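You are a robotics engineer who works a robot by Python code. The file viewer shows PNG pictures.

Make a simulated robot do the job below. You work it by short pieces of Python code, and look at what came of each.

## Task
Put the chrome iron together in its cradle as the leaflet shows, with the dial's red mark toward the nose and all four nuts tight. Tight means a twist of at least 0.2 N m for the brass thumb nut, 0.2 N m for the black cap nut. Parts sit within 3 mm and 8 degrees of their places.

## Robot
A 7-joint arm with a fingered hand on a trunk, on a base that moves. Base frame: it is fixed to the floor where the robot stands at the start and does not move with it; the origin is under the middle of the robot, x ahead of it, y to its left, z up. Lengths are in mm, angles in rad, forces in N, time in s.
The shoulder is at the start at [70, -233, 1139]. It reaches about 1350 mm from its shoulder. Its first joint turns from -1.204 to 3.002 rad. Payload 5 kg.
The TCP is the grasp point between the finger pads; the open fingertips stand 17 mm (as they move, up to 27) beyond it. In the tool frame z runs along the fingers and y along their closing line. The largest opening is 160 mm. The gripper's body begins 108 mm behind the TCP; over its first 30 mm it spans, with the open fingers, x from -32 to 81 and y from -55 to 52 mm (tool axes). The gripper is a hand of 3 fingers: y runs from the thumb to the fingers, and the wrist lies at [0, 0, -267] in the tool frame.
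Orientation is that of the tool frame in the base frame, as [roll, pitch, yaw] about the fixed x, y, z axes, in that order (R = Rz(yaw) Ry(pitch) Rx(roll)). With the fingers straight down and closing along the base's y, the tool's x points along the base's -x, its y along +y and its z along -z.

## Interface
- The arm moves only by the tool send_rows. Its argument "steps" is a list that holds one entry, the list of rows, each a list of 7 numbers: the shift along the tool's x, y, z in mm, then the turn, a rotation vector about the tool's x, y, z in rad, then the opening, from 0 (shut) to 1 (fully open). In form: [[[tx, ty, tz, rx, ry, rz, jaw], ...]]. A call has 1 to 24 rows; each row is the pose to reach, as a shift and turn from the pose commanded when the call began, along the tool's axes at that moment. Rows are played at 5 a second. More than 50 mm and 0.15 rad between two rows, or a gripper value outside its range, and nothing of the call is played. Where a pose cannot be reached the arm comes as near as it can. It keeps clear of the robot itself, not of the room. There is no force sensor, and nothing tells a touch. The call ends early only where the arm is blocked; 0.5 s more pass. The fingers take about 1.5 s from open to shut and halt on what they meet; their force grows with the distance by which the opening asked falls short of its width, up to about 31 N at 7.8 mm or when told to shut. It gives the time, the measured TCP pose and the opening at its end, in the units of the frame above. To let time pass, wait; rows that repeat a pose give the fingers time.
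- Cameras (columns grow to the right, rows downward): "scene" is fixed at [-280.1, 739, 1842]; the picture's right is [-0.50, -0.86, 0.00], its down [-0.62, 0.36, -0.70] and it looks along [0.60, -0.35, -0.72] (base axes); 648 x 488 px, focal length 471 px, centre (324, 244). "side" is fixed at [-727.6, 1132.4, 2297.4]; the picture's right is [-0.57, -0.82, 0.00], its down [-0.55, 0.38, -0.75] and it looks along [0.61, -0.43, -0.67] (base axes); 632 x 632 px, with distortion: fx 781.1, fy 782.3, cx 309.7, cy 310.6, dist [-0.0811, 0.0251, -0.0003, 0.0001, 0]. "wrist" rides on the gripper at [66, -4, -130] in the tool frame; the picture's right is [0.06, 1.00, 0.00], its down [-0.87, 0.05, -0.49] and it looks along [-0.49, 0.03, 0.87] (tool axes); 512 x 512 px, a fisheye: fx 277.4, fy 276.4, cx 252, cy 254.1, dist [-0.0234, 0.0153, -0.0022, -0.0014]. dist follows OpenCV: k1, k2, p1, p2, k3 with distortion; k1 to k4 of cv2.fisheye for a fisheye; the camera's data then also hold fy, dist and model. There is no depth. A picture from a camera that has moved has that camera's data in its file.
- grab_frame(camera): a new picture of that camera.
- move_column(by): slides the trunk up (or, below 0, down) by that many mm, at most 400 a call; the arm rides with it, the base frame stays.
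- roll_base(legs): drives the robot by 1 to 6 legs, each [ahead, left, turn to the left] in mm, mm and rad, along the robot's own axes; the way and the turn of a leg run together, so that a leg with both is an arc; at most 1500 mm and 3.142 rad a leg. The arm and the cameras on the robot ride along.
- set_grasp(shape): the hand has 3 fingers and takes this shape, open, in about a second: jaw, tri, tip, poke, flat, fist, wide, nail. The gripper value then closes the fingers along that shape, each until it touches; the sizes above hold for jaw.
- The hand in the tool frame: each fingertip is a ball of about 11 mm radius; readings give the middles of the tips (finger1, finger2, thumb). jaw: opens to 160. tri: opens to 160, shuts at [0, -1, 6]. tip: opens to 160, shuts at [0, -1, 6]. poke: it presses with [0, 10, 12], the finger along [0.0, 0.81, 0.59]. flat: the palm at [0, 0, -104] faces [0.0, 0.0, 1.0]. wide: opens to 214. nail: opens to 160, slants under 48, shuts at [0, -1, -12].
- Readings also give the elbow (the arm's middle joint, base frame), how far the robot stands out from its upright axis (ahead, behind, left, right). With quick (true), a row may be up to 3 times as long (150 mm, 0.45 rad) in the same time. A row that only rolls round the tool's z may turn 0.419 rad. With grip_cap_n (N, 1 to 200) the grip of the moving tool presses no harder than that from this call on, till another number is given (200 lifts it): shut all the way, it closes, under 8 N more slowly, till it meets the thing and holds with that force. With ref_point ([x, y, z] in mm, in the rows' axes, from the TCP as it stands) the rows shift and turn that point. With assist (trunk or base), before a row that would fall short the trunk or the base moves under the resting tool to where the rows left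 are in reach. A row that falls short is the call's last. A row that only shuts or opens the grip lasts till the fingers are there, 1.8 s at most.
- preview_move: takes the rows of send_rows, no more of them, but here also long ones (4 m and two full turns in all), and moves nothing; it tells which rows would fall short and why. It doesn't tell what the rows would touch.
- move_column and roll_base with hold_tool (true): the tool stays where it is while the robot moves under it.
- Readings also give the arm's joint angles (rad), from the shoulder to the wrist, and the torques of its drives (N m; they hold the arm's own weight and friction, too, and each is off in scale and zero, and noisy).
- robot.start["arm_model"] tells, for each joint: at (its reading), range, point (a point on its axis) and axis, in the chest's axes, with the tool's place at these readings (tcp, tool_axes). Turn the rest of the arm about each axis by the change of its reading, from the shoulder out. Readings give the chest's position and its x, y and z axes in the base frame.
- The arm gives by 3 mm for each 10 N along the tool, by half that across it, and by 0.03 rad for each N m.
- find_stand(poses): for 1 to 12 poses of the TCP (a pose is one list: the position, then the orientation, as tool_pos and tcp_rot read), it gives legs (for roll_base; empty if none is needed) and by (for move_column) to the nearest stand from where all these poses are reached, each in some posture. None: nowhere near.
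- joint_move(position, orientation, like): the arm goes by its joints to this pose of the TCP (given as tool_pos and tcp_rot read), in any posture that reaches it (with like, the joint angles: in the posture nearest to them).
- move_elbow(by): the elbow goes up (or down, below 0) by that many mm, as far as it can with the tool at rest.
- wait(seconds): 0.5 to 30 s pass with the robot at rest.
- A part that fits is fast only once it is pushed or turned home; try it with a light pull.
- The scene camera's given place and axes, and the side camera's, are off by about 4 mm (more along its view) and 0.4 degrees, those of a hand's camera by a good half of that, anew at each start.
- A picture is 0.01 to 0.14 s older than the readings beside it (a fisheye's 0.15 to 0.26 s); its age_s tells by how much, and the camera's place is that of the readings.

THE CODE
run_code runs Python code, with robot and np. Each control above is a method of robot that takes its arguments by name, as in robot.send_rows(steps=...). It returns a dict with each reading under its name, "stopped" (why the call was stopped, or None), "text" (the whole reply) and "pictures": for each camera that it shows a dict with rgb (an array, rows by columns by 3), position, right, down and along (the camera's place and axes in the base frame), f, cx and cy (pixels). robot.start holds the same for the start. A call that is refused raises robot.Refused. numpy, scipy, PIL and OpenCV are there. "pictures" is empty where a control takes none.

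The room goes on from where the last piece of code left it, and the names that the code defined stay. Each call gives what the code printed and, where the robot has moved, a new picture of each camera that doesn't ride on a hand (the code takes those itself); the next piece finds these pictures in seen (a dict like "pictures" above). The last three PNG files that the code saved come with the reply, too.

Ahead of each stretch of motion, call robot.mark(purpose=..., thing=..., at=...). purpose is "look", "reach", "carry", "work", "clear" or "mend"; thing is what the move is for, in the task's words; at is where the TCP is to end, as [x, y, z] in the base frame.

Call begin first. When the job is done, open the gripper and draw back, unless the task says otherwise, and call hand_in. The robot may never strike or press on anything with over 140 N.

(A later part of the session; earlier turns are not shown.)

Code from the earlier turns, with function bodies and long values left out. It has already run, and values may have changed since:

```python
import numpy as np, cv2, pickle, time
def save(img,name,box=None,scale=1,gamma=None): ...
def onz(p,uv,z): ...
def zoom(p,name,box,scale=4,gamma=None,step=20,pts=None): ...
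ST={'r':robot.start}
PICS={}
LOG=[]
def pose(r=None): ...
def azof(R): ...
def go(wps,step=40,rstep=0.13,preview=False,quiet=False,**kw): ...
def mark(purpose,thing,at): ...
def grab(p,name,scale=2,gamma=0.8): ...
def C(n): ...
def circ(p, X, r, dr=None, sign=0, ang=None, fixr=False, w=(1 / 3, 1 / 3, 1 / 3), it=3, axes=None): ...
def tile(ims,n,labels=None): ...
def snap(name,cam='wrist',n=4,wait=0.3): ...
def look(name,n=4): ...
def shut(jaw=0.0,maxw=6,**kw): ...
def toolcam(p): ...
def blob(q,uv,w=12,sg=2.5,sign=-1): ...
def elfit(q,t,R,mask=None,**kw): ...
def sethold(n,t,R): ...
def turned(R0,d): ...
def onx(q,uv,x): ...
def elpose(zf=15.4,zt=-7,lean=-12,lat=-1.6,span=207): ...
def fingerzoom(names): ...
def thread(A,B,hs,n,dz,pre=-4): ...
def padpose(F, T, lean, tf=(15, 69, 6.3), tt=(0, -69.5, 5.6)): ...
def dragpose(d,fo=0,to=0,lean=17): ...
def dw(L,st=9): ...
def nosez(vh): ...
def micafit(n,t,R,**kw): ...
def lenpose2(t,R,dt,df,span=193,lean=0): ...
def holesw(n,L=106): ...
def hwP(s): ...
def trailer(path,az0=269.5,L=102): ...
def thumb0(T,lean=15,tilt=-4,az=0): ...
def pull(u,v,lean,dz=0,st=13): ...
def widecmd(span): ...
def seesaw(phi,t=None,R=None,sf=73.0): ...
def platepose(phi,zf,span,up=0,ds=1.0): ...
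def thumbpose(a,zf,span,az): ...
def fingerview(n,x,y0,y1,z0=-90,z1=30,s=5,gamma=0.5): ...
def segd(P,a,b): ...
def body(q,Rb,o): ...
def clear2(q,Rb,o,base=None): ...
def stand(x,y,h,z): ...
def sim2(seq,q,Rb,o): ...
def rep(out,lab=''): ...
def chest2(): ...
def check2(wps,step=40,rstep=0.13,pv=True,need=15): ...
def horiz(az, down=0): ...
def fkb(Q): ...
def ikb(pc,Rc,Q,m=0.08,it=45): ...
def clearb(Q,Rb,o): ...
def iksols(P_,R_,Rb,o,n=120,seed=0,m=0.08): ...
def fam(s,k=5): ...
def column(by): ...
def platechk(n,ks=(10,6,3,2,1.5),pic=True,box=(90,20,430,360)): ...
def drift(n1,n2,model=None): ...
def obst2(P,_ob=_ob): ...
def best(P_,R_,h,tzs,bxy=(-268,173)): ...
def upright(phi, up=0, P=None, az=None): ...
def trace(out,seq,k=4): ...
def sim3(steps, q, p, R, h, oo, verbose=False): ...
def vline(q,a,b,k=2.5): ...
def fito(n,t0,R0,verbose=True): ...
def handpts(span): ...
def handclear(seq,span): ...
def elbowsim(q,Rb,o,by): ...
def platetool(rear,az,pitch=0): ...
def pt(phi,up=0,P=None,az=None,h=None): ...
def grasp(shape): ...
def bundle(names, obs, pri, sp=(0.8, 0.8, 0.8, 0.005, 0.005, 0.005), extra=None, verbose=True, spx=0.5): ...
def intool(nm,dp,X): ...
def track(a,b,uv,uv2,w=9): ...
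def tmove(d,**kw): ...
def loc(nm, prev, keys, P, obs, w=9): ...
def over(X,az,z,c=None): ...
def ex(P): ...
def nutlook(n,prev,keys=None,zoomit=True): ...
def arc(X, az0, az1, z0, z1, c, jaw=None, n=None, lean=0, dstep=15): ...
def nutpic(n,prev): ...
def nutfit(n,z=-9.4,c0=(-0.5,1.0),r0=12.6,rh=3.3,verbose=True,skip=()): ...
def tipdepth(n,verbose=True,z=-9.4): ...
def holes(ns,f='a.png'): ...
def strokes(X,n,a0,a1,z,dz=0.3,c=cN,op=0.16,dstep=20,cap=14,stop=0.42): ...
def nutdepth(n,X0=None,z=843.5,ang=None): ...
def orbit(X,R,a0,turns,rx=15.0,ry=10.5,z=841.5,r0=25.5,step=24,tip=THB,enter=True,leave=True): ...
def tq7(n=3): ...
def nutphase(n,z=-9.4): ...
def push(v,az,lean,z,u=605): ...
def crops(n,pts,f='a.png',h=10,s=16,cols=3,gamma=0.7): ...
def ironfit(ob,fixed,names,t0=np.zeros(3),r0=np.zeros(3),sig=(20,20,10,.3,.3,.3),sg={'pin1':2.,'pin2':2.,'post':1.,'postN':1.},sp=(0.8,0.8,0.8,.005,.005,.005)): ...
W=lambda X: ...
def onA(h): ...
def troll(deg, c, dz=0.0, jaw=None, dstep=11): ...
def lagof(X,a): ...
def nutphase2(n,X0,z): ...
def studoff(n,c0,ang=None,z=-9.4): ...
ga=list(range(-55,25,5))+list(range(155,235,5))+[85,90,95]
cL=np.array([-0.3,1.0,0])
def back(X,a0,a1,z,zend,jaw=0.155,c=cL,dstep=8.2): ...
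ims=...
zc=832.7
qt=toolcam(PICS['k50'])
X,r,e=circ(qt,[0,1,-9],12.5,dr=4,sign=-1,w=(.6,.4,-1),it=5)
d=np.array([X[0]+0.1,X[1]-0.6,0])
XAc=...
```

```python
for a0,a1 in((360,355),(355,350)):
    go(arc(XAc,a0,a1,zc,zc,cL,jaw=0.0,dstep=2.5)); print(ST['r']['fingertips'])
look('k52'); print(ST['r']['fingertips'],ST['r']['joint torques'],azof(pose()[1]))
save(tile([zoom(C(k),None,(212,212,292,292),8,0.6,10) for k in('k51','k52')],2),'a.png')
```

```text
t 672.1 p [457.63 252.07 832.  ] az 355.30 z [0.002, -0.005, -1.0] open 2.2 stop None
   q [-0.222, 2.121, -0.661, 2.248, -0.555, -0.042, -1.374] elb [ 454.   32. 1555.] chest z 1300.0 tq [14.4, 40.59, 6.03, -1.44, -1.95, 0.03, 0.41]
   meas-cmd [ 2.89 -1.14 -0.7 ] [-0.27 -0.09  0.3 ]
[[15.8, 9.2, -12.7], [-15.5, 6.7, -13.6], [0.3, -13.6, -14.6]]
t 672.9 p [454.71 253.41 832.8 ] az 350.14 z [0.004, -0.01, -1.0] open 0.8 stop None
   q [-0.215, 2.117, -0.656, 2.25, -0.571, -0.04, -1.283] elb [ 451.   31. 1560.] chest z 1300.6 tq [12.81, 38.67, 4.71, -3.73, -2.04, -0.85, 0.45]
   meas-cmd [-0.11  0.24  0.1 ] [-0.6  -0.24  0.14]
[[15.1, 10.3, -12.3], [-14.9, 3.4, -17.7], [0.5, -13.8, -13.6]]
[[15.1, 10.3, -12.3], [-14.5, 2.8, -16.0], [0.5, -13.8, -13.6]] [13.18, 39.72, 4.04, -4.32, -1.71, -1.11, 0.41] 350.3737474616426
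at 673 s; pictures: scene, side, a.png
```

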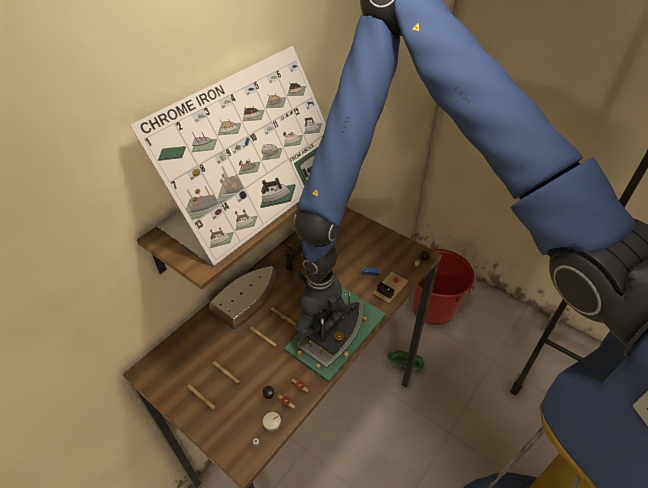

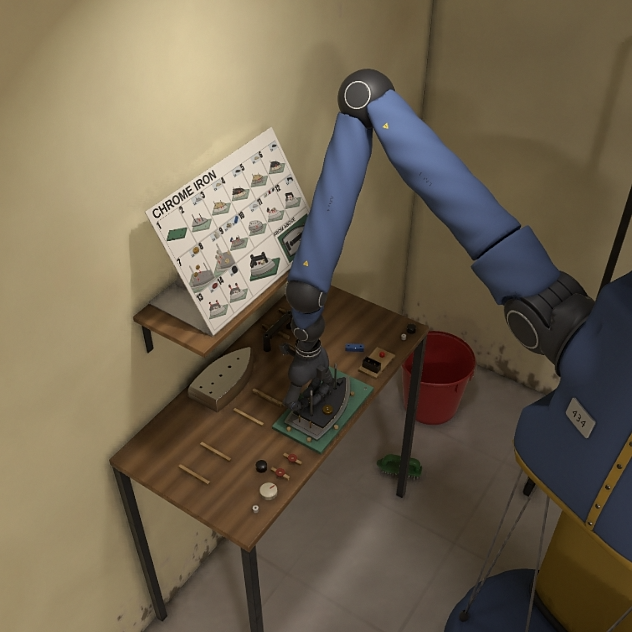

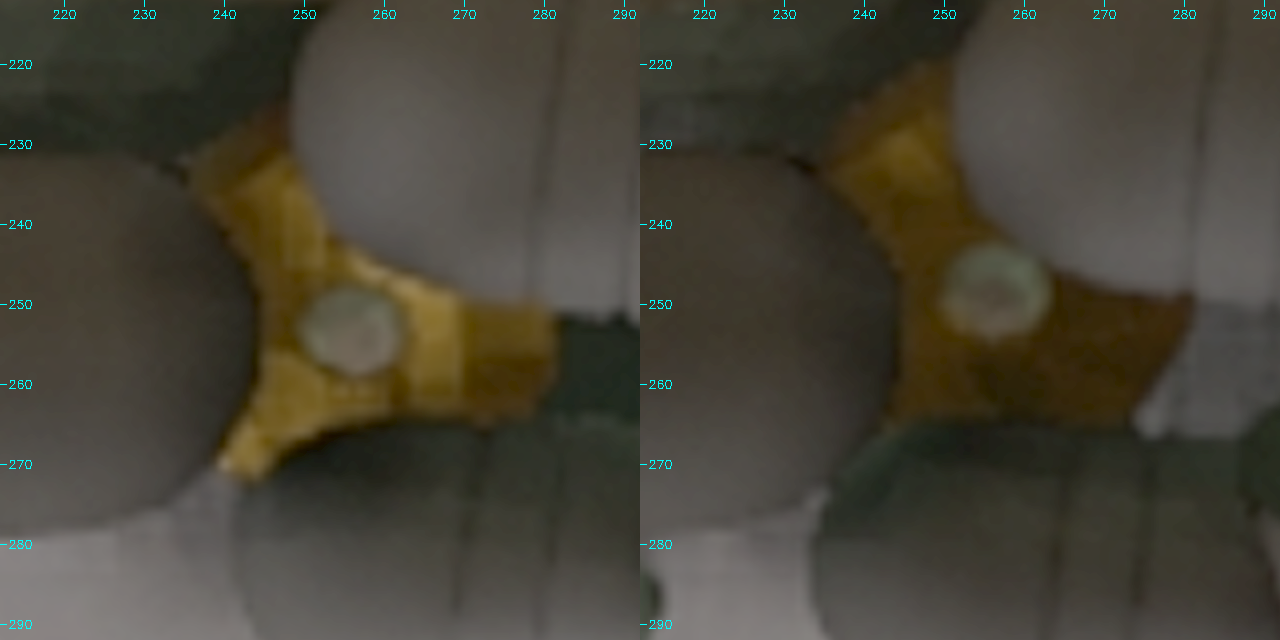

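```python
go([(None,None,0.14)],quiet=True); look('k53'); print(ST['r']['fingertips'],ST['r']['joint torques'],pose()[0])
qt=toolcam(PICS['k53']); X,r,e=circ(qt,[0,1,-9],12.5,dr=4,sign=-1,w=(.6,.4,-1),it=5); print(X,r)
nutphase2('k53',PICS['k53']['tp']+PICS['k53']['tR']@X,841.5); grab(C('k53'),'a.png',2,0.7)
for n,uv_ in(('k21',(258,222)),('k32',(281.5,311)),('k33',(308.5,333.5)),('k34',(267,265)),('k35',(215.5,222)),('k44',(220,325)),('k49',(269,331.5))): nutphase2(n,onz(C(n),uv_,841.5 if n!='k32' else 848.7)[0],841.5 if n!='k32' else 848.7)
```

```text
[[14.6, 22.1, -11.7], [-14.7, 21.3, -11.9], [0.3, -23.7, -12.3]] [14.92, 38.67, 6.95, 0.6, -0.65, 0.53, 0.22] [457.34 252.72 832.3 ]
[-1.69  2.79 -9.  ] 12.65010137820654
k53 centre [455.3  250.35] apothem 12.49 world vertex 24.8 180
k21 centre [400.71 251.05] apothem 12.43 world vertex 7.5 180
k32 centre [396.06 254.14] apothem 12.56 world vertex 29.4 175
k33 centre [400.59 251.52] apothem 12.55 world vertex 9.0 180
k34 centre [400.54 250.67] apothem 12.72 world vertex 11.5 180
k35 centre [400.93 251.91] apothem 12.45 world vertex 2.7 180
k44 centre [399.88 251.46] apothem 12.57 world vertex 5.4 172
k49 centre [398.42 252.65] apothem 12.57 world vertex 5.3 167
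at 676 s; pictures: scene, side, a.png
```

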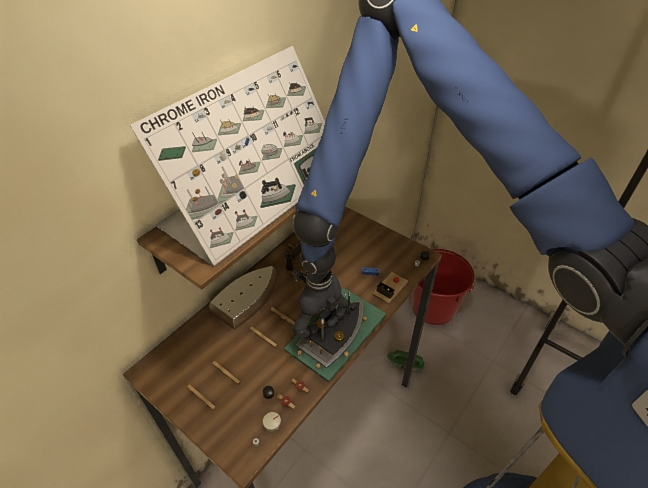

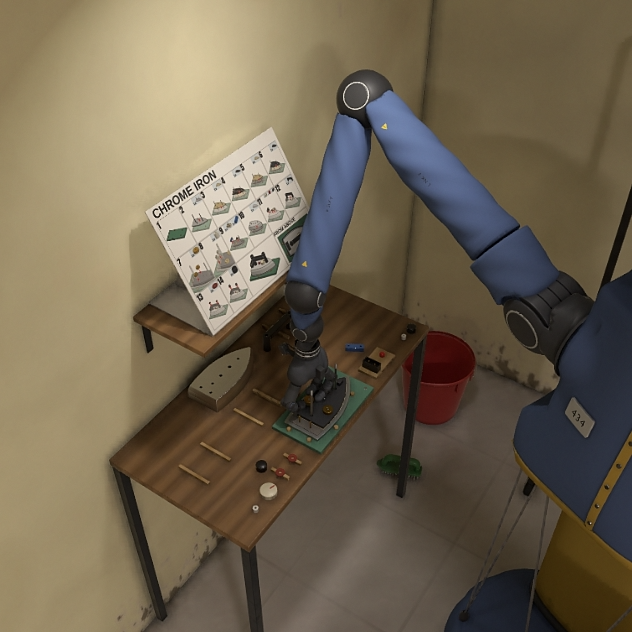

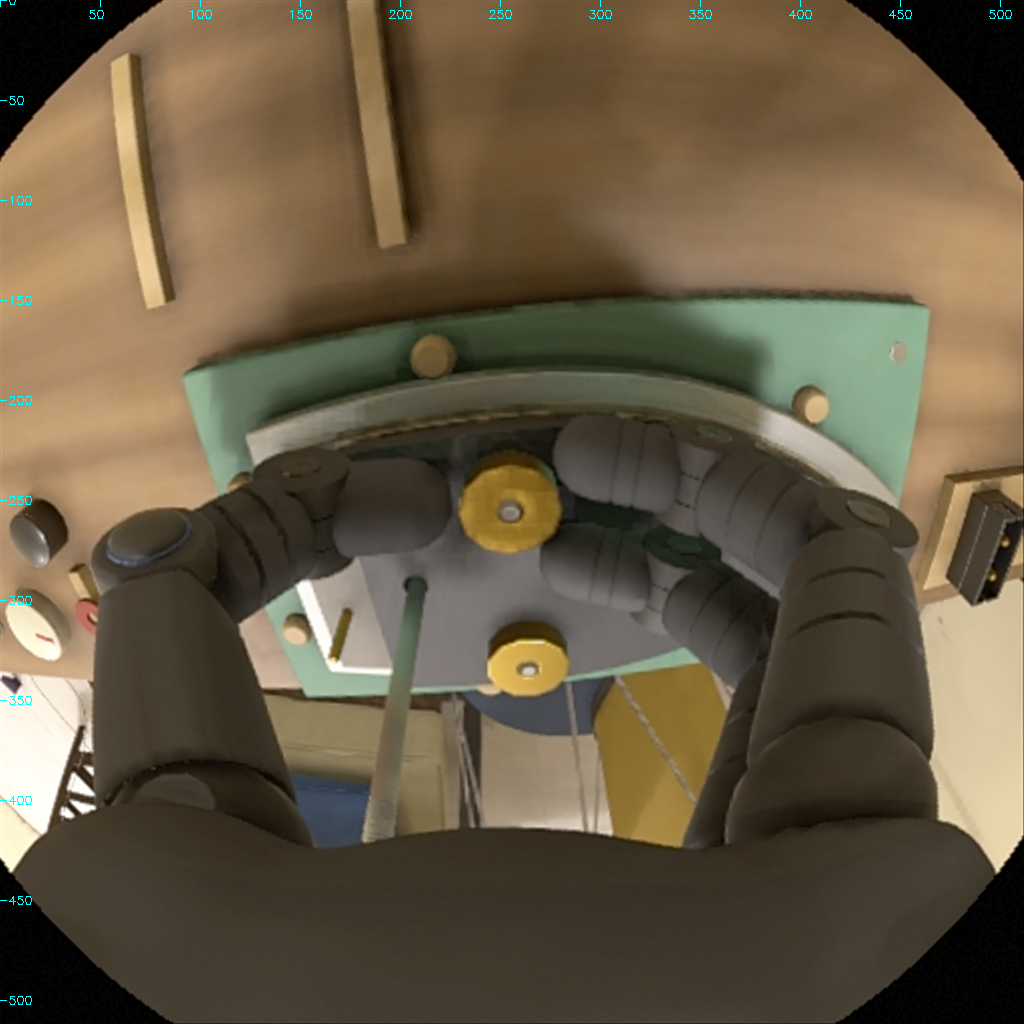

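```python
XAc=XAc+np.array([-0.8,-0.6,0]); zc=834.3
go(back(XAc,350,378,835.5,zc,jaw=0.15),rstep=0.149,quiet=True); look('k54')
qt=toolcam(PICS['k54']); X,r,e=circ(qt,[0,1,-8],12.5,dr=4,sign=-1,w=(.6,.4,-1),it=5); print(X,r,pose()[0],ST['r']['joint torques'])
nutphase2('k54',PICS['k54']['tp']+PICS['k54']['tR']@X,841.5)
d=np.array([X[0]+0.2,X[1]-0.3,0]); print(d)
if np.linalg.norm(d)>0.8: go([tmove(d)],quiet=True); XAc=ST['cp']+ST['cR']@cL
shut(0.0,maxw=1,grip_cap_n=40)
for a0,a1 in((378,369),(369,360)):
    go(arc(XAc,a0,a1,zc,zc-0.3*(a1==360),cL,jaw=0.0,dstep=4.5)); print(ST['r']['fingertips'])
look('k55'); print(ST['r']['fingertips'],ST['r']['joint torques'],azof(pose()[1])); nutphase('k55')
save(tile([zoom(C(k),None,(212,212,292,292),8,0.6,10) for k in('k54','k55')],2),'a.png')
```

```text
[-1.04  0.61 -8.  ] 12.615210835572087 [457.09 250.13 833.8 ] [16.99, 39.14, 7.89, -1.76, 0.16, -0.15, 0.09]
k54 centre [456.07 249.26] apothem 12.52 world vertex 25.0 180
[-0.84  0.31  0.  ]
   shut [14.1, 12.0] [[14.9, 15.8, -11.4], [-15.2, 14.5, -12.6], [-0.7, -19.9, -14.7]] tq [15.97, 38.01, 6.25, -1.34, -0.81, 0.32, 0.16]
t 680.7 p [456.79 251.86 834.5 ] az 9.40 z [0.013, -0.004, -1.0] open 11.0 stop None
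   q [-0.227, 2.136, -0.667, 2.258, -0.539, -0.051, -1.614] elb [ 449.   37. 1569.] chest z 1298.5 tq [13.51, 37.8, 5.12, -0.23, -1.31, 0.77, 0.38]
   meas-cmd [ 3.81 -0.26  0.2 ] [-0.21 -0.73  0.39]
[[14.4, 14.9, -11.2], [-15.1, 14.4, -11.4], [-0.7, -19.9, -14.7]]
t 681.3 p [457.44 252.14 834.  ] az 0.52 z [0.01, -0.006, -1.0] open 10.8 stop None
   q [-0.218, 2.135, -0.668, 2.257, -0.546, -0.044, -1.461] elb [ 447.   32. 1567.] chest z 1297.6 tq [14.01, 37.69, 4.81, 1.74, -1.0, 1.05, 0.31]
   meas-cmd [4.29 0.06 0.  ] [-0.32 -0.57  0.51]
[[14.8, 13.2, -11.6], [-15.1, 14.4, -11.4], [-0.7, -19.9, -14.7]]
[[14.8, 13.2, -11.6], [-15.1, 14.4, -11.4], [-0.7, -19.9, -14.7]] [14.02, 37.28, 5.97, 2.0, -0.73, 1.27, 0.26] 0.40050887643202954
k55 az 0.4 centre [-0.87  0.81] apothem 12.26 vertex in tool 5.1 world 25.3 res 0.08 91
at 682 s; pictures: scene, side, a.png
```

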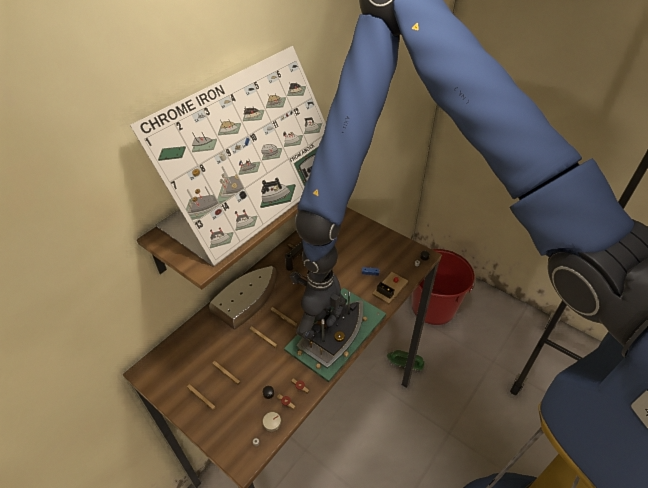

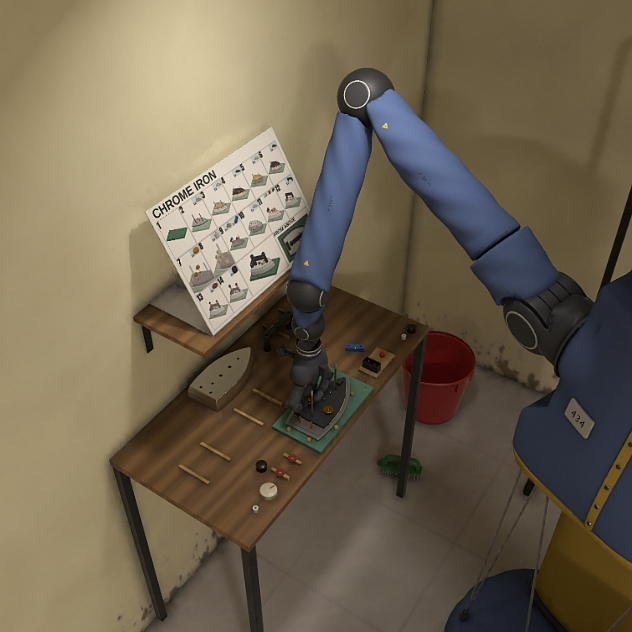

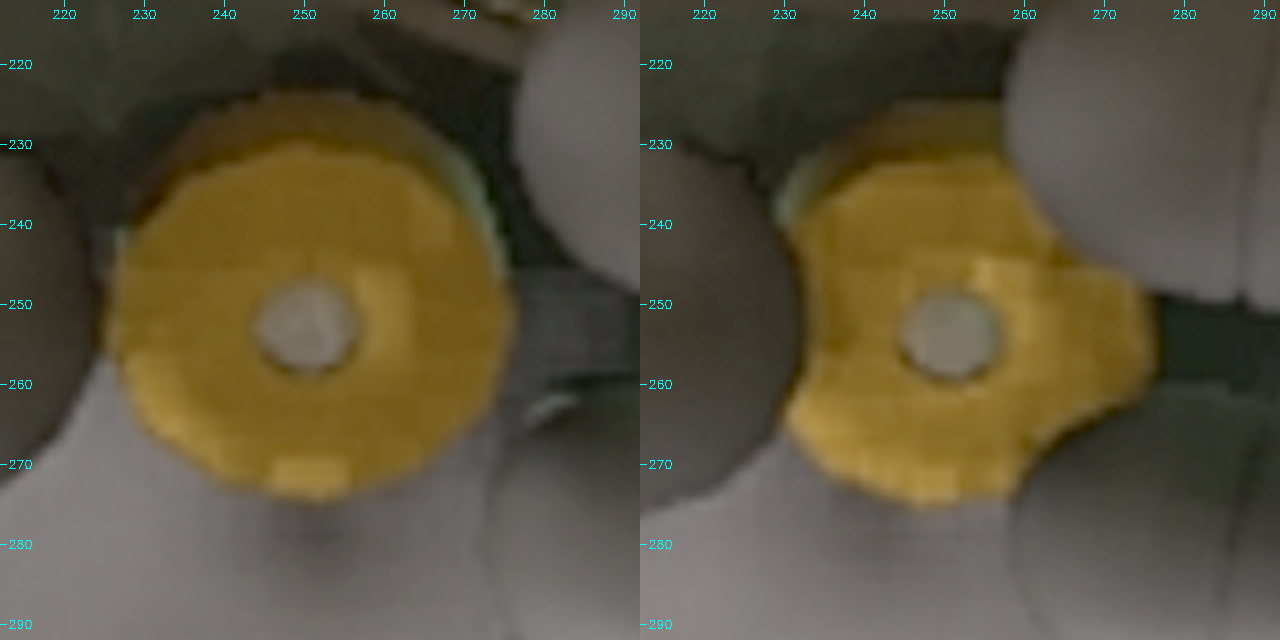

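```python
for a0,a1,z0,z1 in((360,355,zc-0.3,zc-0.7),(355,350,zc-0.7,zc-1.0)):
    go(arc(XAc,a0,a1,z0,z1,cL,jaw=0.0,dstep=2.5)); print(ST['r']['fingertips'])
look('k56'); print(ST['r']['fingertips'],ST['r']['joint torques'],azof(pose()[1])); nutphase('k56')
save(tile([zoom(C(k),None,(212,212,292,292),8,0.6,10) for k in('k55','k56')],2),'a.png')
```

```text
t 682.5 p [457.85 252.09 833.5 ] az 355.30 z [0.006, -0.001, -1.0] open 10.7 stop None
   q [-0.206, 2.128, -0.675, 2.253, -0.552, -0.04, -1.377] elb [ 447.   32. 1564.] chest z 1297.6 tq [13.83, 36.67, 6.56, 2.58, -0.52, 1.64, 0.1]
   meas-cmd [ 4.62  0.04 -0.1 ] [-0.06 -0.34  0.3 ]
[[14.8, 13.2, -11.6], [-14.7, 14.9, -11.6], [-0.7, -19.9, -14.7]]
t 683.1 p [457.64 250.46 833.3 ] az 350.09 z [0.006, -0.006, -1.0] open 10.9 stop None
   q [-0.201, 2.122, -0.672, 2.251, -0.565, -0.038, -1.288] elb [ 449.   27. 1560.] chest z 1297.6 tq [12.84, 37.46, 5.93, 2.96, -0.55, 1.64, 0.11]
   meas-cmd [ 4.33 -1.56  0.  ] [-0.33 -0.35  0.09]
[[15.7, 11.2, -13.4], [-14.7, 14.9, -11.6], [0.0, -19.7, -13.9]]
[[15.7, 11.2, -13.4], [-14.7, 14.9, -11.6], [0.0, -19.7, -13.9]] [12.97, 36.69, 6.61, 2.99, -0.52, 1.49, 0.32] 350.0872685640772
k56 az 350.1 centre [-2.37  0.81] apothem 12.39 vertex in tool 26.4 world 23.7 res 0.06 82
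at 684 s; pictures: scene, side, a.png
```

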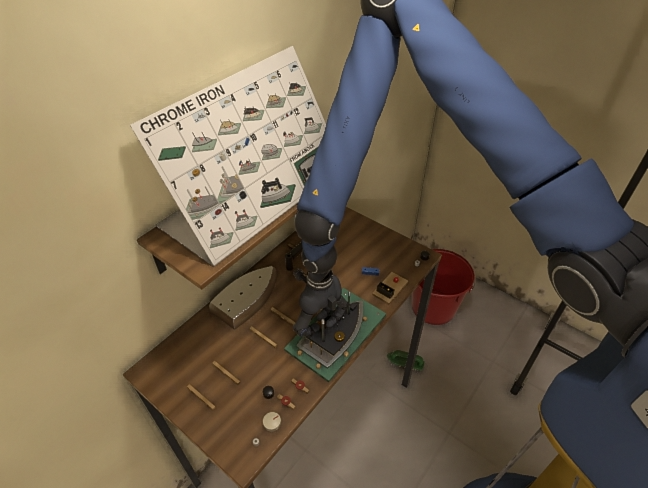

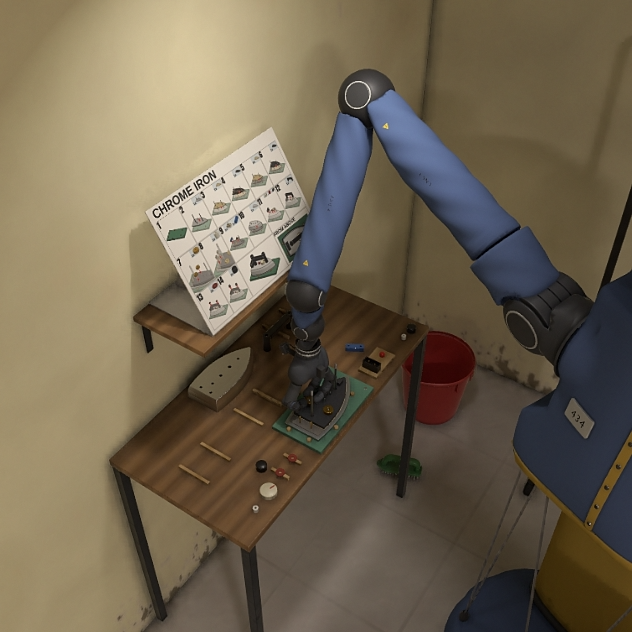

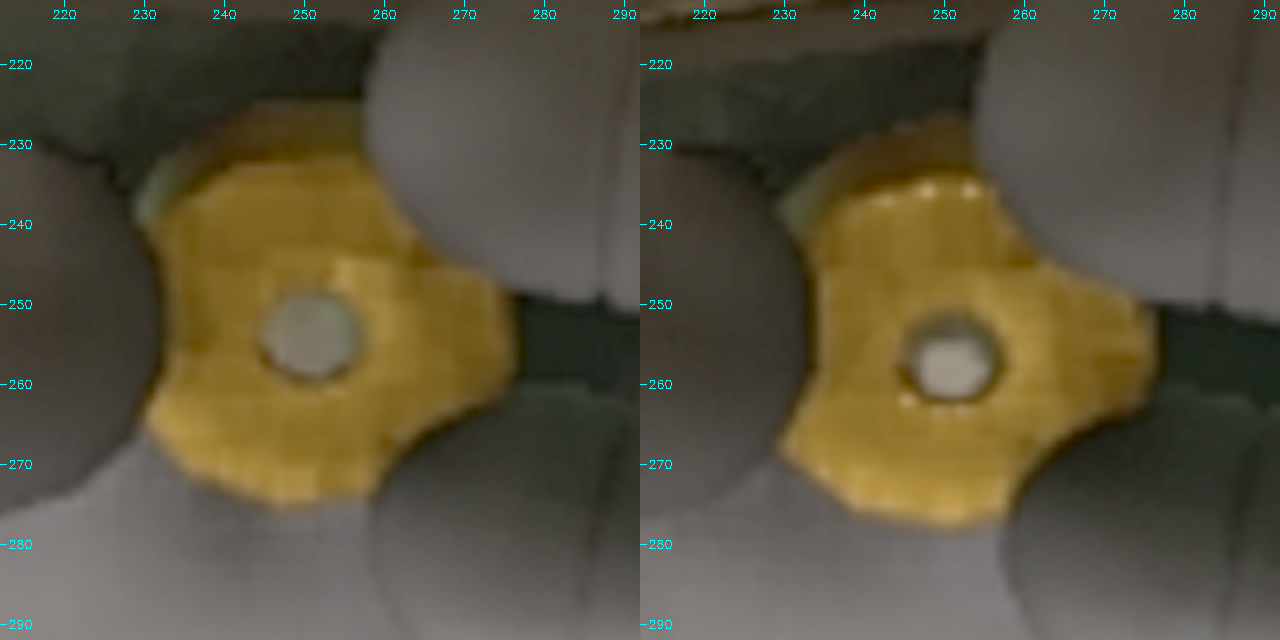

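```python
c2=cL+[4.0,0,0]
go(arc(XAc,350,346,zc-1,zc-1,cL+[2.2,0,0],jaw=0.0,n=1)+arc(XAc,346,342,zc-1,zc-1,c2,jaw=0.0,n=2)); print(ST['r']['fingertips'])
look('k57'); print(ST['r']['fingertips'],ST['r']['joint torques'],azof(pose()[1])); nutphase('k57')
save(tile([zoom(C(k),None,(212,212,292,292),8,0.6,10) for k in('k56','k57')],2),'a.png'); grab(C('k23'),'b.png',2,0.6)
```

```text
t 684.6 p [452.95 255.49 832.7 ] az 342.24 z [0.002, -0.016, -1.0] open 0.3 stop None
   q [-0.201, 2.112, -0.651, 2.255, -0.595, -0.037, -1.138] elb [ 452.   27. 1556.] chest z 1296.2 tq [9.01, 37.17, 1.6, 2.41, -3.32, 1.63, 0.17]
   meas-cmd [ 3.31  2.31 -0.6 ] [-0.92 -0.12  0.23]
[[14.9, 1.4, -20.2], [-15.3, 2.0, -16.9], [-0.4, -13.3, -14.6]]
[[14.7, 0.7, -18.1], [-14.9, 2.7, -16.4], [-0.1, -14.6, -13.6]] [9.89, 36.82, 1.1, 1.95, -2.73, 1.06, 0.07] 342.23774677078495
k57 az 342.2 centre [ 1.15 -0.08] apothem 12.26 vertex in tool 18.0 world 24.2 res 0.19 44
at 685 s; pictures: scene, side, a.png, b.png
```

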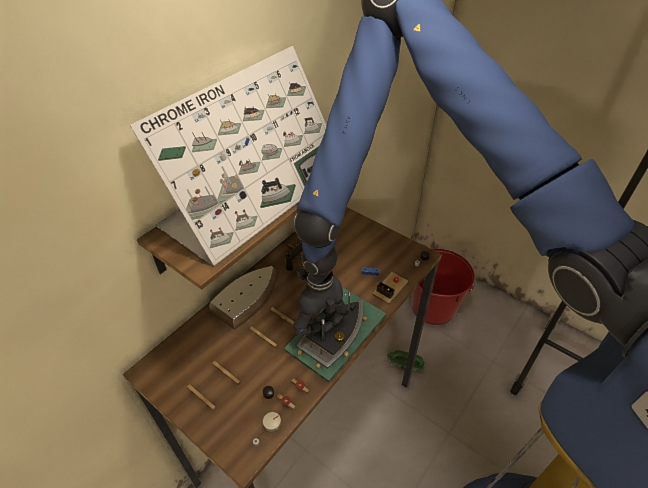

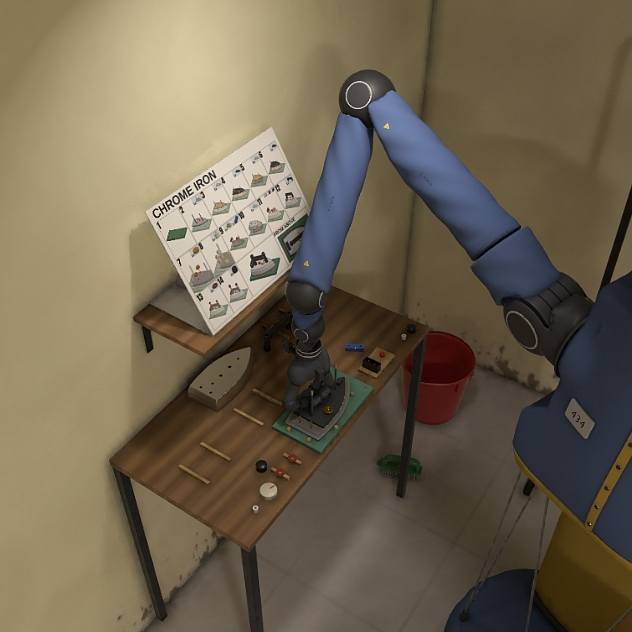

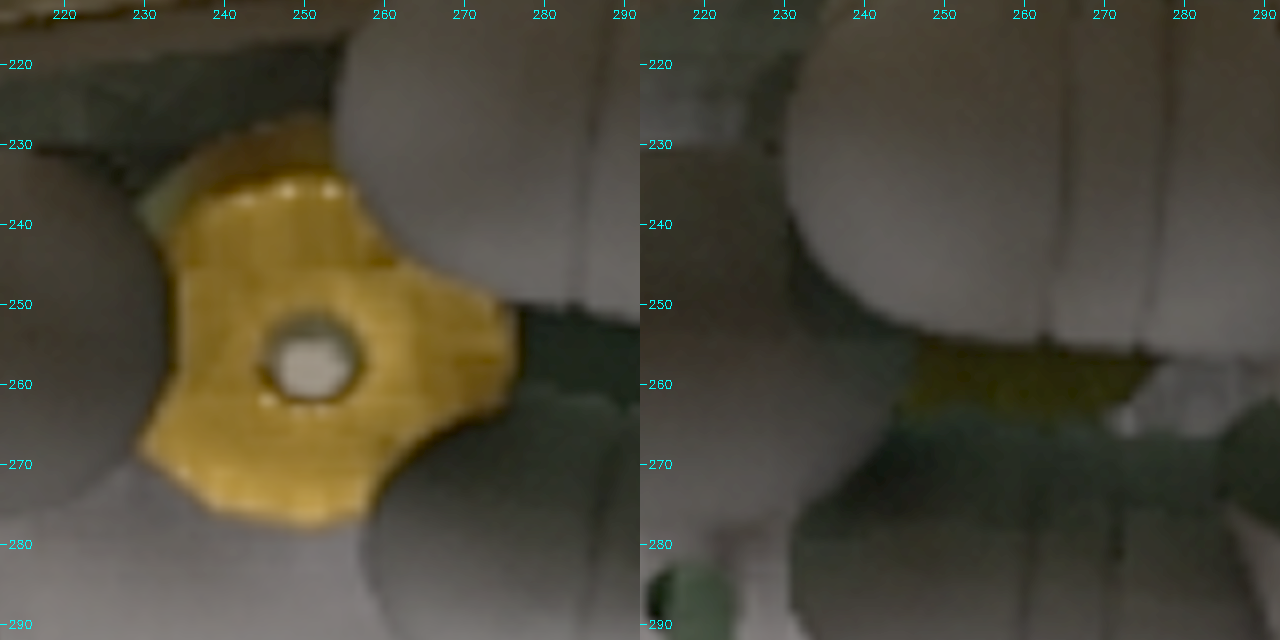

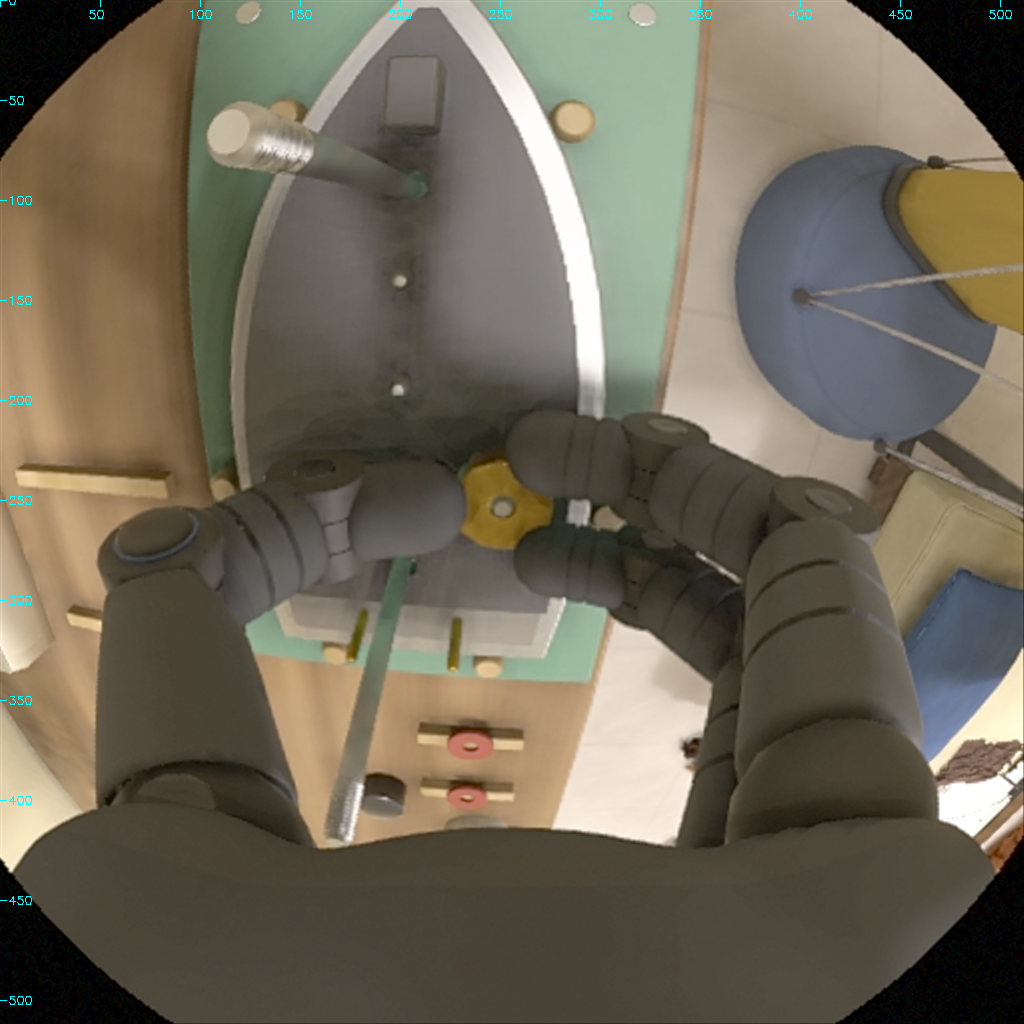

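```python
go([(None,None,0.13)],quiet=True)
XAc=np.array([453.6,251.6,0]); cJ=np.array([0,0.8,0])
pa,Ra=over(XAc,340,850,cL+[0,3,0]); pb,Rb_=over(XAc,330,876,cL); pc,Rc=over(XAc,303,880,cJ)
mark('mend','second brass thumb nut',[pc[0],pc[1],850])
wps=[(pa,Ra,0.13),(pb,Rb_,0.13),(pc,Rc,0.13)]
if check2(wps,need=8):
    go(wps,rstep=0.145,quiet=True); grasp('jaw'); go([(pc-[0,0,2],None,0.3),(pc-[0,0,14],None,0.21)]); look('k58'); print(ST['r']['fingertips'],ST['r']['joint torques'])
    nutphase2('k58',[456,251],841.5); grab(C('k58'),'a.png',2,0.7)
```

```text
sim q [-0.08  2.17 -0.71  2.28 -0.61  0.03 -0.46] elb [ 431.    4. 1587.] err 0.0 {'shelf': 58, 'studs': 32, 'leaflet': 61} margin 0.23 j4
7 rows: every row is in reach
[[14.9, 88.0, 6.8], [-14.5, 88.0, 7.5], [-0.9, -89.5, 6.2]] 157.8
t 691.1 p [457.67 251.09 864.2 ] az 302.82 z [0.003, -0.006, -1.0] open 109.3 stop None
   q [-0.099, 2.136, -0.696, 2.274, -0.627, 0.002, -0.461] elb [ 434.    7. 1576.] chest z 1298.4 tq [15.16, 40.13, 9.32, -2.17, 0.02, -0.1, 0.17]
   meas-cmd [ 3.4  -0.95 -1.8 ] [-0.36 -0.19 -0.18]
[[14.4, 40.3, 7.5], [-14.2, 35.8, 5.5], [0.3, -51.1, 4.9]] [15.55, 40.96, 9.7, -2.25, -0.08, -0.08, 0.14]
k58 centre [458.05 250.17] apothem 12.48 world vertex 24.8 180
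at 692 s; pictures: scene, side, a.png
```

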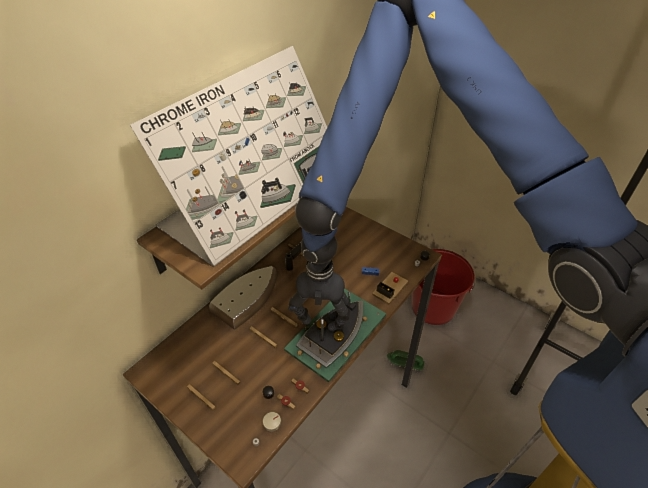

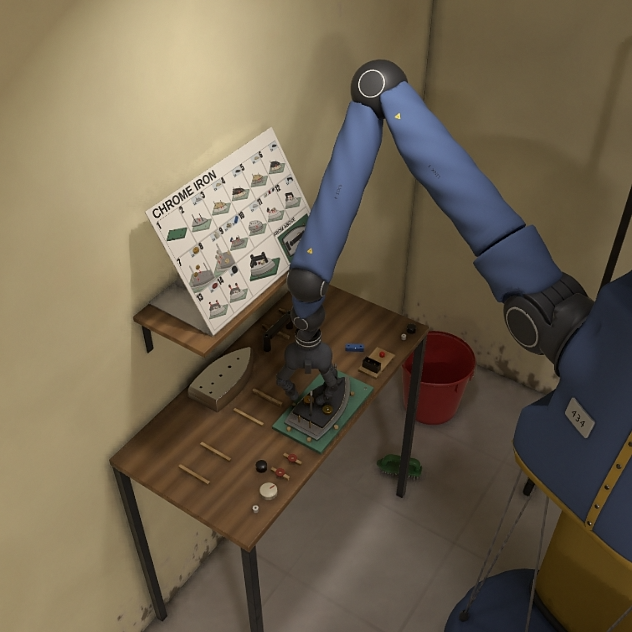

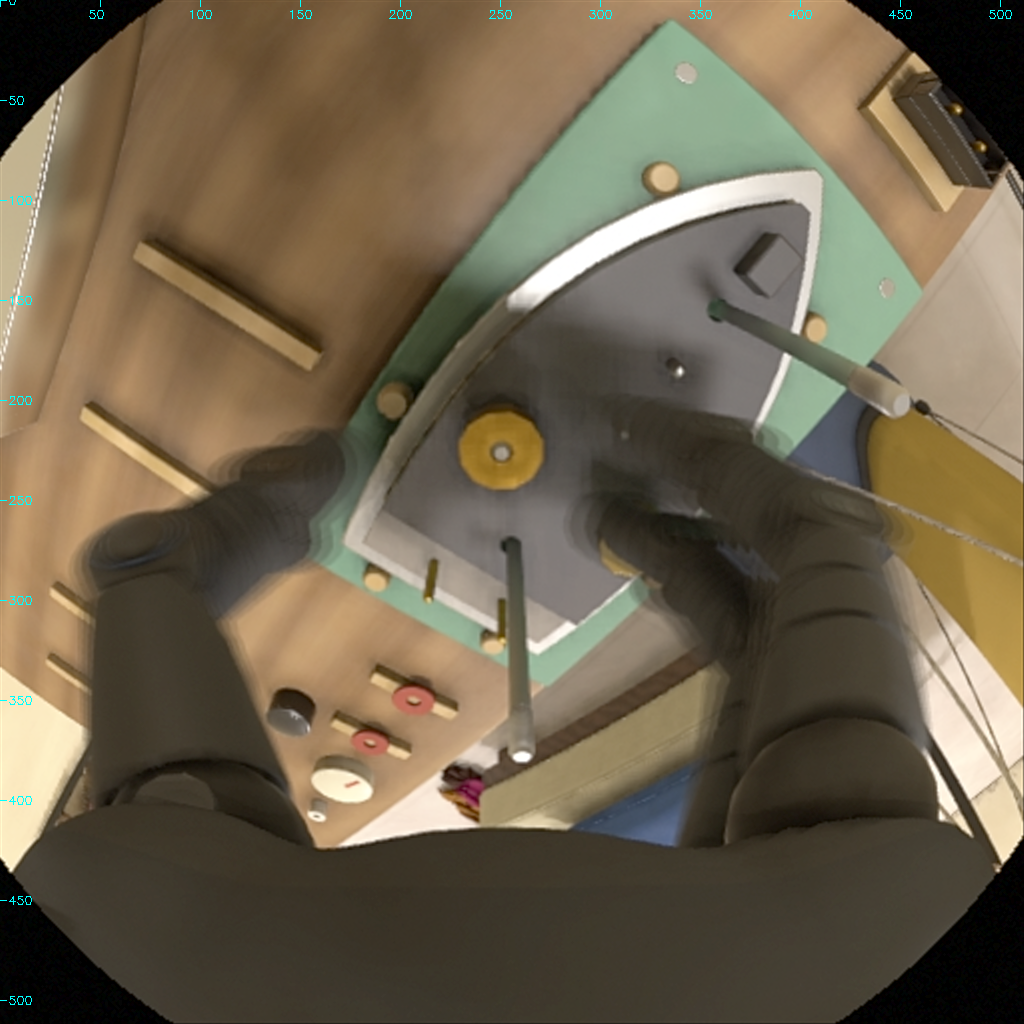

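```python
pk=PICS['k58']; St=(np.array([458.05,250.17,841.5])-pk['tp'])@pk['tR']; print(St)
go([(None,None,0.2)],quiet=True); print(ST['r']['fingertips'])
d=np.array([St[0],St[1]-2.0,St[2]-9.0]); go([tmove([d[0],d[1],d[2]-6]),tmove(d)]); cJ=np.array([0,2.0,0]); XJ=ST['cp']+ST['cR']@cJ; zj=XJ[2]
mark('work','second brass thumb nut',ST['cp'])
go([(None,None,0.085)],quiet=True,grip_cap_n=40); print(ST['r']['fingertips'],ST['r']['opening'],ST['r']['joint torques'])
go([tmove([0,0,4]),tmove([0,0,8])]); print(ST['r']['fingertips']); look('k59'); zoom(C('k59'),'a.png',(192,192,312,312),8,0.6,10)
```

```text
[ 0.71  0.36 22.51]
[[15.2, 25.5, 7.8], [-14.8, 26.4, 6.5], [-0.4, -29.8, 4.7]]
t 693.7 p [456.81 252.17 852.3 ] az 302.93 z [0.002, -0.007, -1.0] open 33.1 stop None
   q [-0.115, 2.112, -0.691, 2.262, -0.63, -0.016, -0.468] elb [ 442.    6. 1564.] chest z 1298.5 tq [14.93, 40.77, 8.6, -2.87, -0.2, -0.31, 0.16]
   meas-cmd [ 0.78 -0.15 -0.19] [-0.42 -0.09 -0.07]
[[14.4, 12.2, 4.3], [-14.4, 13.2, 4.7], [-0.3, -9.8, 1.1]] 12.3 [12.34, 37.29, 8.45, -1.73, 0.06, 0.11, 0.12]
t 696.2 p [459.3  251.96 853.6 ] az 302.82 z [0.013, -0.0, -1.0] open 13.1 stop None
   q [-0.12, 2.117, -0.693, 2.26, -0.616, -0.023, -0.469] elb [ 443.    6. 1562.] chest z 1298.3 tq [6.59, 29.01, 2.71, -0.28, 0.34, 0.5, 0.09]
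   meas-cmd [ 3.27 -0.37  9.11] [-0.01 -0.73 -0.18]
[[15.0, 14.9, 6.1], [-14.8, 15.6, 6.2], [0.3, -10.8, 0.2]]
at 697 s; pictures: scene, side, a.png
```

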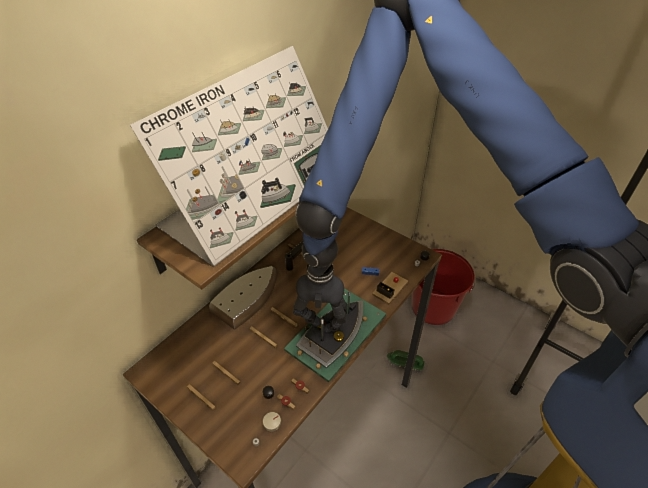

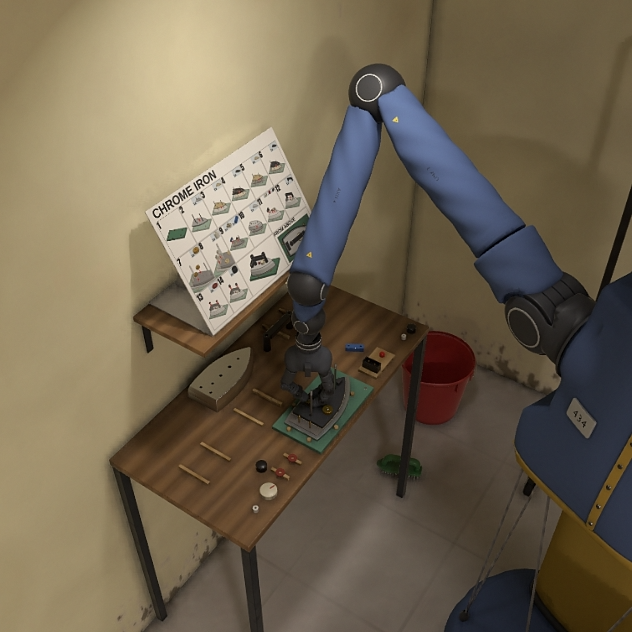

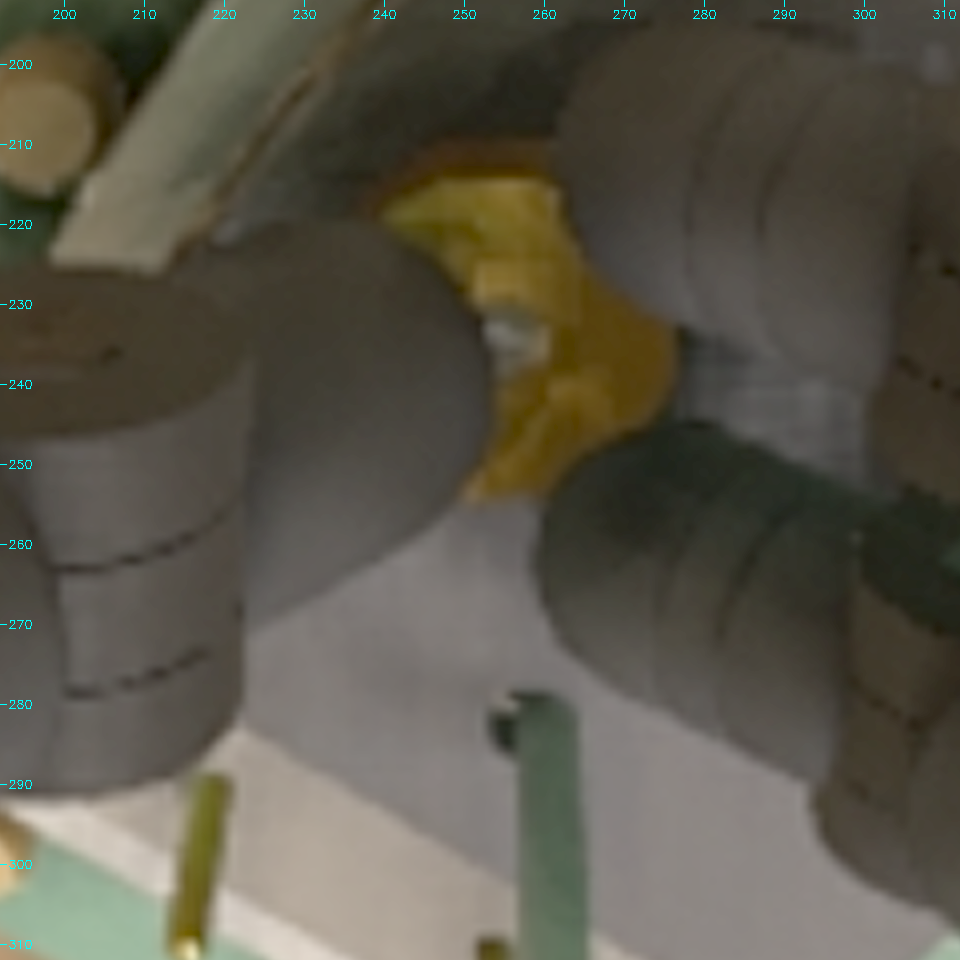

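```python
go([tmove([0,0,2.5]),tmove([0,0,5])],quiet=True); print(ST['r']['fingertips'],ST['r']['joint torques'],pose()[0]-ST['cp'])
def twist(deg,c,jaw=None,dz=0.0,n=1,dstep=2.5):
    for i in range(n):
        go(troll(deg,c,dz,jaw,dstep=dstep),quiet=True); r=ST['r']
        print(' az %.1f lag %.2f'%(azof(ST['cR']),(azof(pose()[1])-azof(ST['cR'])+180)%360-180),'j7',r['joint torques'][6],'dev',(pose()[0]-ST['cp']).round(1),r['fingertips'],r['stopped'])
        if r['stopped']: break
twist(4.5,cJ,n=3)
look('k60'); print(ST['r']['joint torques'],azof(pose()[1])-azof(ST['cR'])); save(tile([zoom(C(k),None,(212,192,292,272),8,0.6,10) for k in('k59','k60')],2),'a.png')
```

```text
[[15.1, 17.2, 6.5], [-15.7, 17.1, 6.5], [-0.1, -8.0, -0.5]] [3.12, 24.37, 0.46, 0.85, 0.18, 0.94, 0.05] [ 3.52  0.28 12.31]
 az 298.5 lag 0.08 j7 0.08 dev [ 3.5  0.2 11.4] [[15.1, 17.2, 6.5], [-15.7, 17.1, 6.5], [-0.1, -8.0, -0.5]] None
 az 294.0 lag -0.12 j7 0.1 dev [4.  0.1 8.2] [[15.7, 11.7, 4.2], [-14.7, 13.4, 3.8], [-0.5, -16.8, 4.4]] None
 az 289.5 lag 0.14 j7 0.06 dev [ 2.1 -0.5  6.6] [[15.2, 11.1, 2.6], [-14.7, 13.4, 3.8], [-0.3, -18.0, 4.1]] None
[6.94, 32.01, 3.67, -0.61, 0.04, 0.15, 0.02] -0.2608492788161243
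at 701 s; pictures: scene, side, a.png
```

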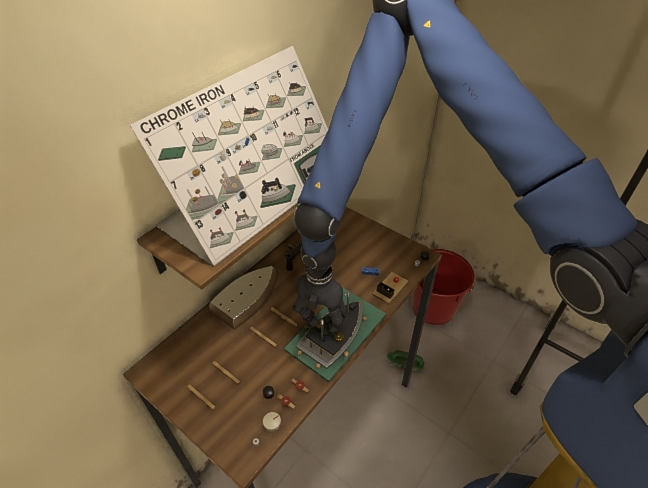

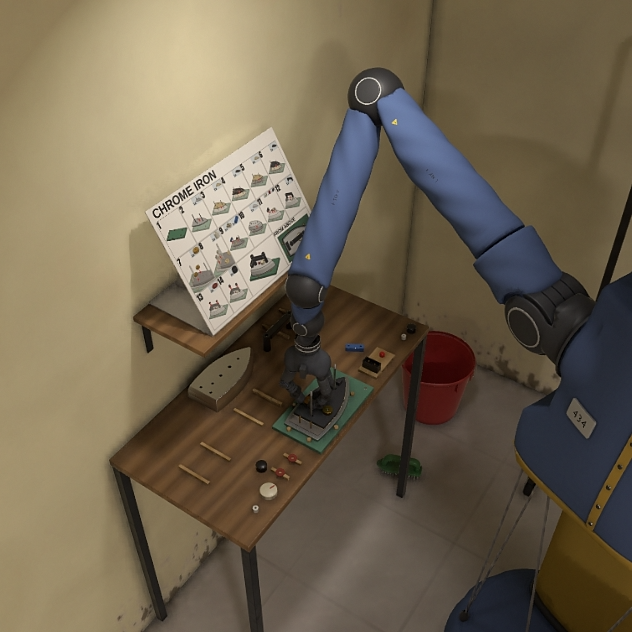

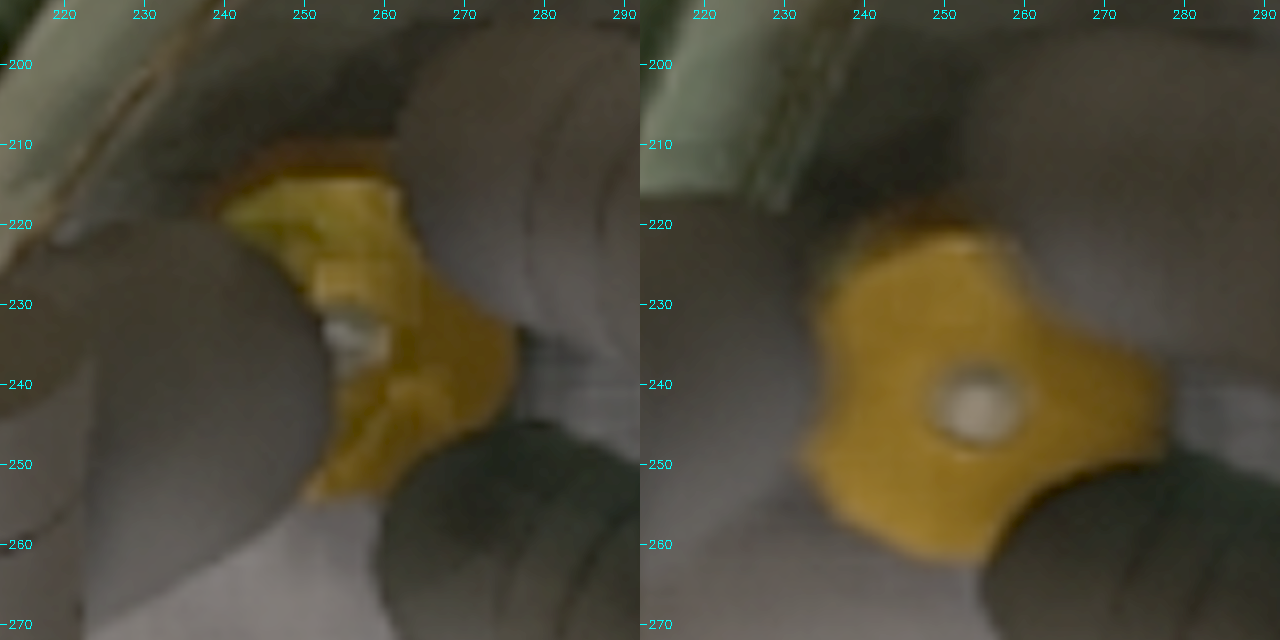

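```python
snap('k61',n=1,wait=0); snap('k61b',n=1,wait=0.2)
def ph3(n,z):
    qt=toolcam(PICS[n]); X,r,e=circ(qt,[0,2,z],12.5,dr=3,sign=-1,w=(.6,.4,-1),it=4,ang=list(range(-55,20,5))+list(range(165,240,5))+[85,90,95]); print(X,r); nutphase(n,z); return X
ph3('k61',8); ph3('k60',8)
twist(6,cJ,n=2); snap('k62',n=1,wait=0.3); ph3('k62',8)
save(tile([zoom(C(k),None,(212,200,292,280),8,0.6,10) for k in('k61','k61b','k62')],3),'a.png')
```

```text
[-2.81  3.25  8.  ] 12.749325920103239
k61 az 289.2 centre [-2.81  3.4 ] apothem 12.68 vertex in tool 15.4 world 3.8 res 0.07 67
[-3.06  2.49  8.  ] 12.753140950910925
k60 az 289.2 centre [-3.07  2.61] apothem 12.65 vertex in tool 15.5 world 3.7 res 0.07 76
 az 283.5 lag -0.11 j7 -0.34 dev [3.1 0.5 6.9] [[14.2, 9.5, 2.5], [-15.1, 13.5, 3.5], [-0.2, -15.9, 3.4]] None
 az 277.5 lag -0.29 j7 -0.17 dev [3.4 0.7 7. ] [[14.9, 7.6, 3.4], [-14.4, 13.0, 3.9], [-0.1, -15.8, 3.7]] None
[-3.06  4.91  8.  ] 12.797485382416177
k62 az 277.2 centre [-2.99  4.96] apothem 12.70 vertex in tool 16.5 world 20.7 res 0.09 64
at 708 s; pictures: scene, side, a.png
```

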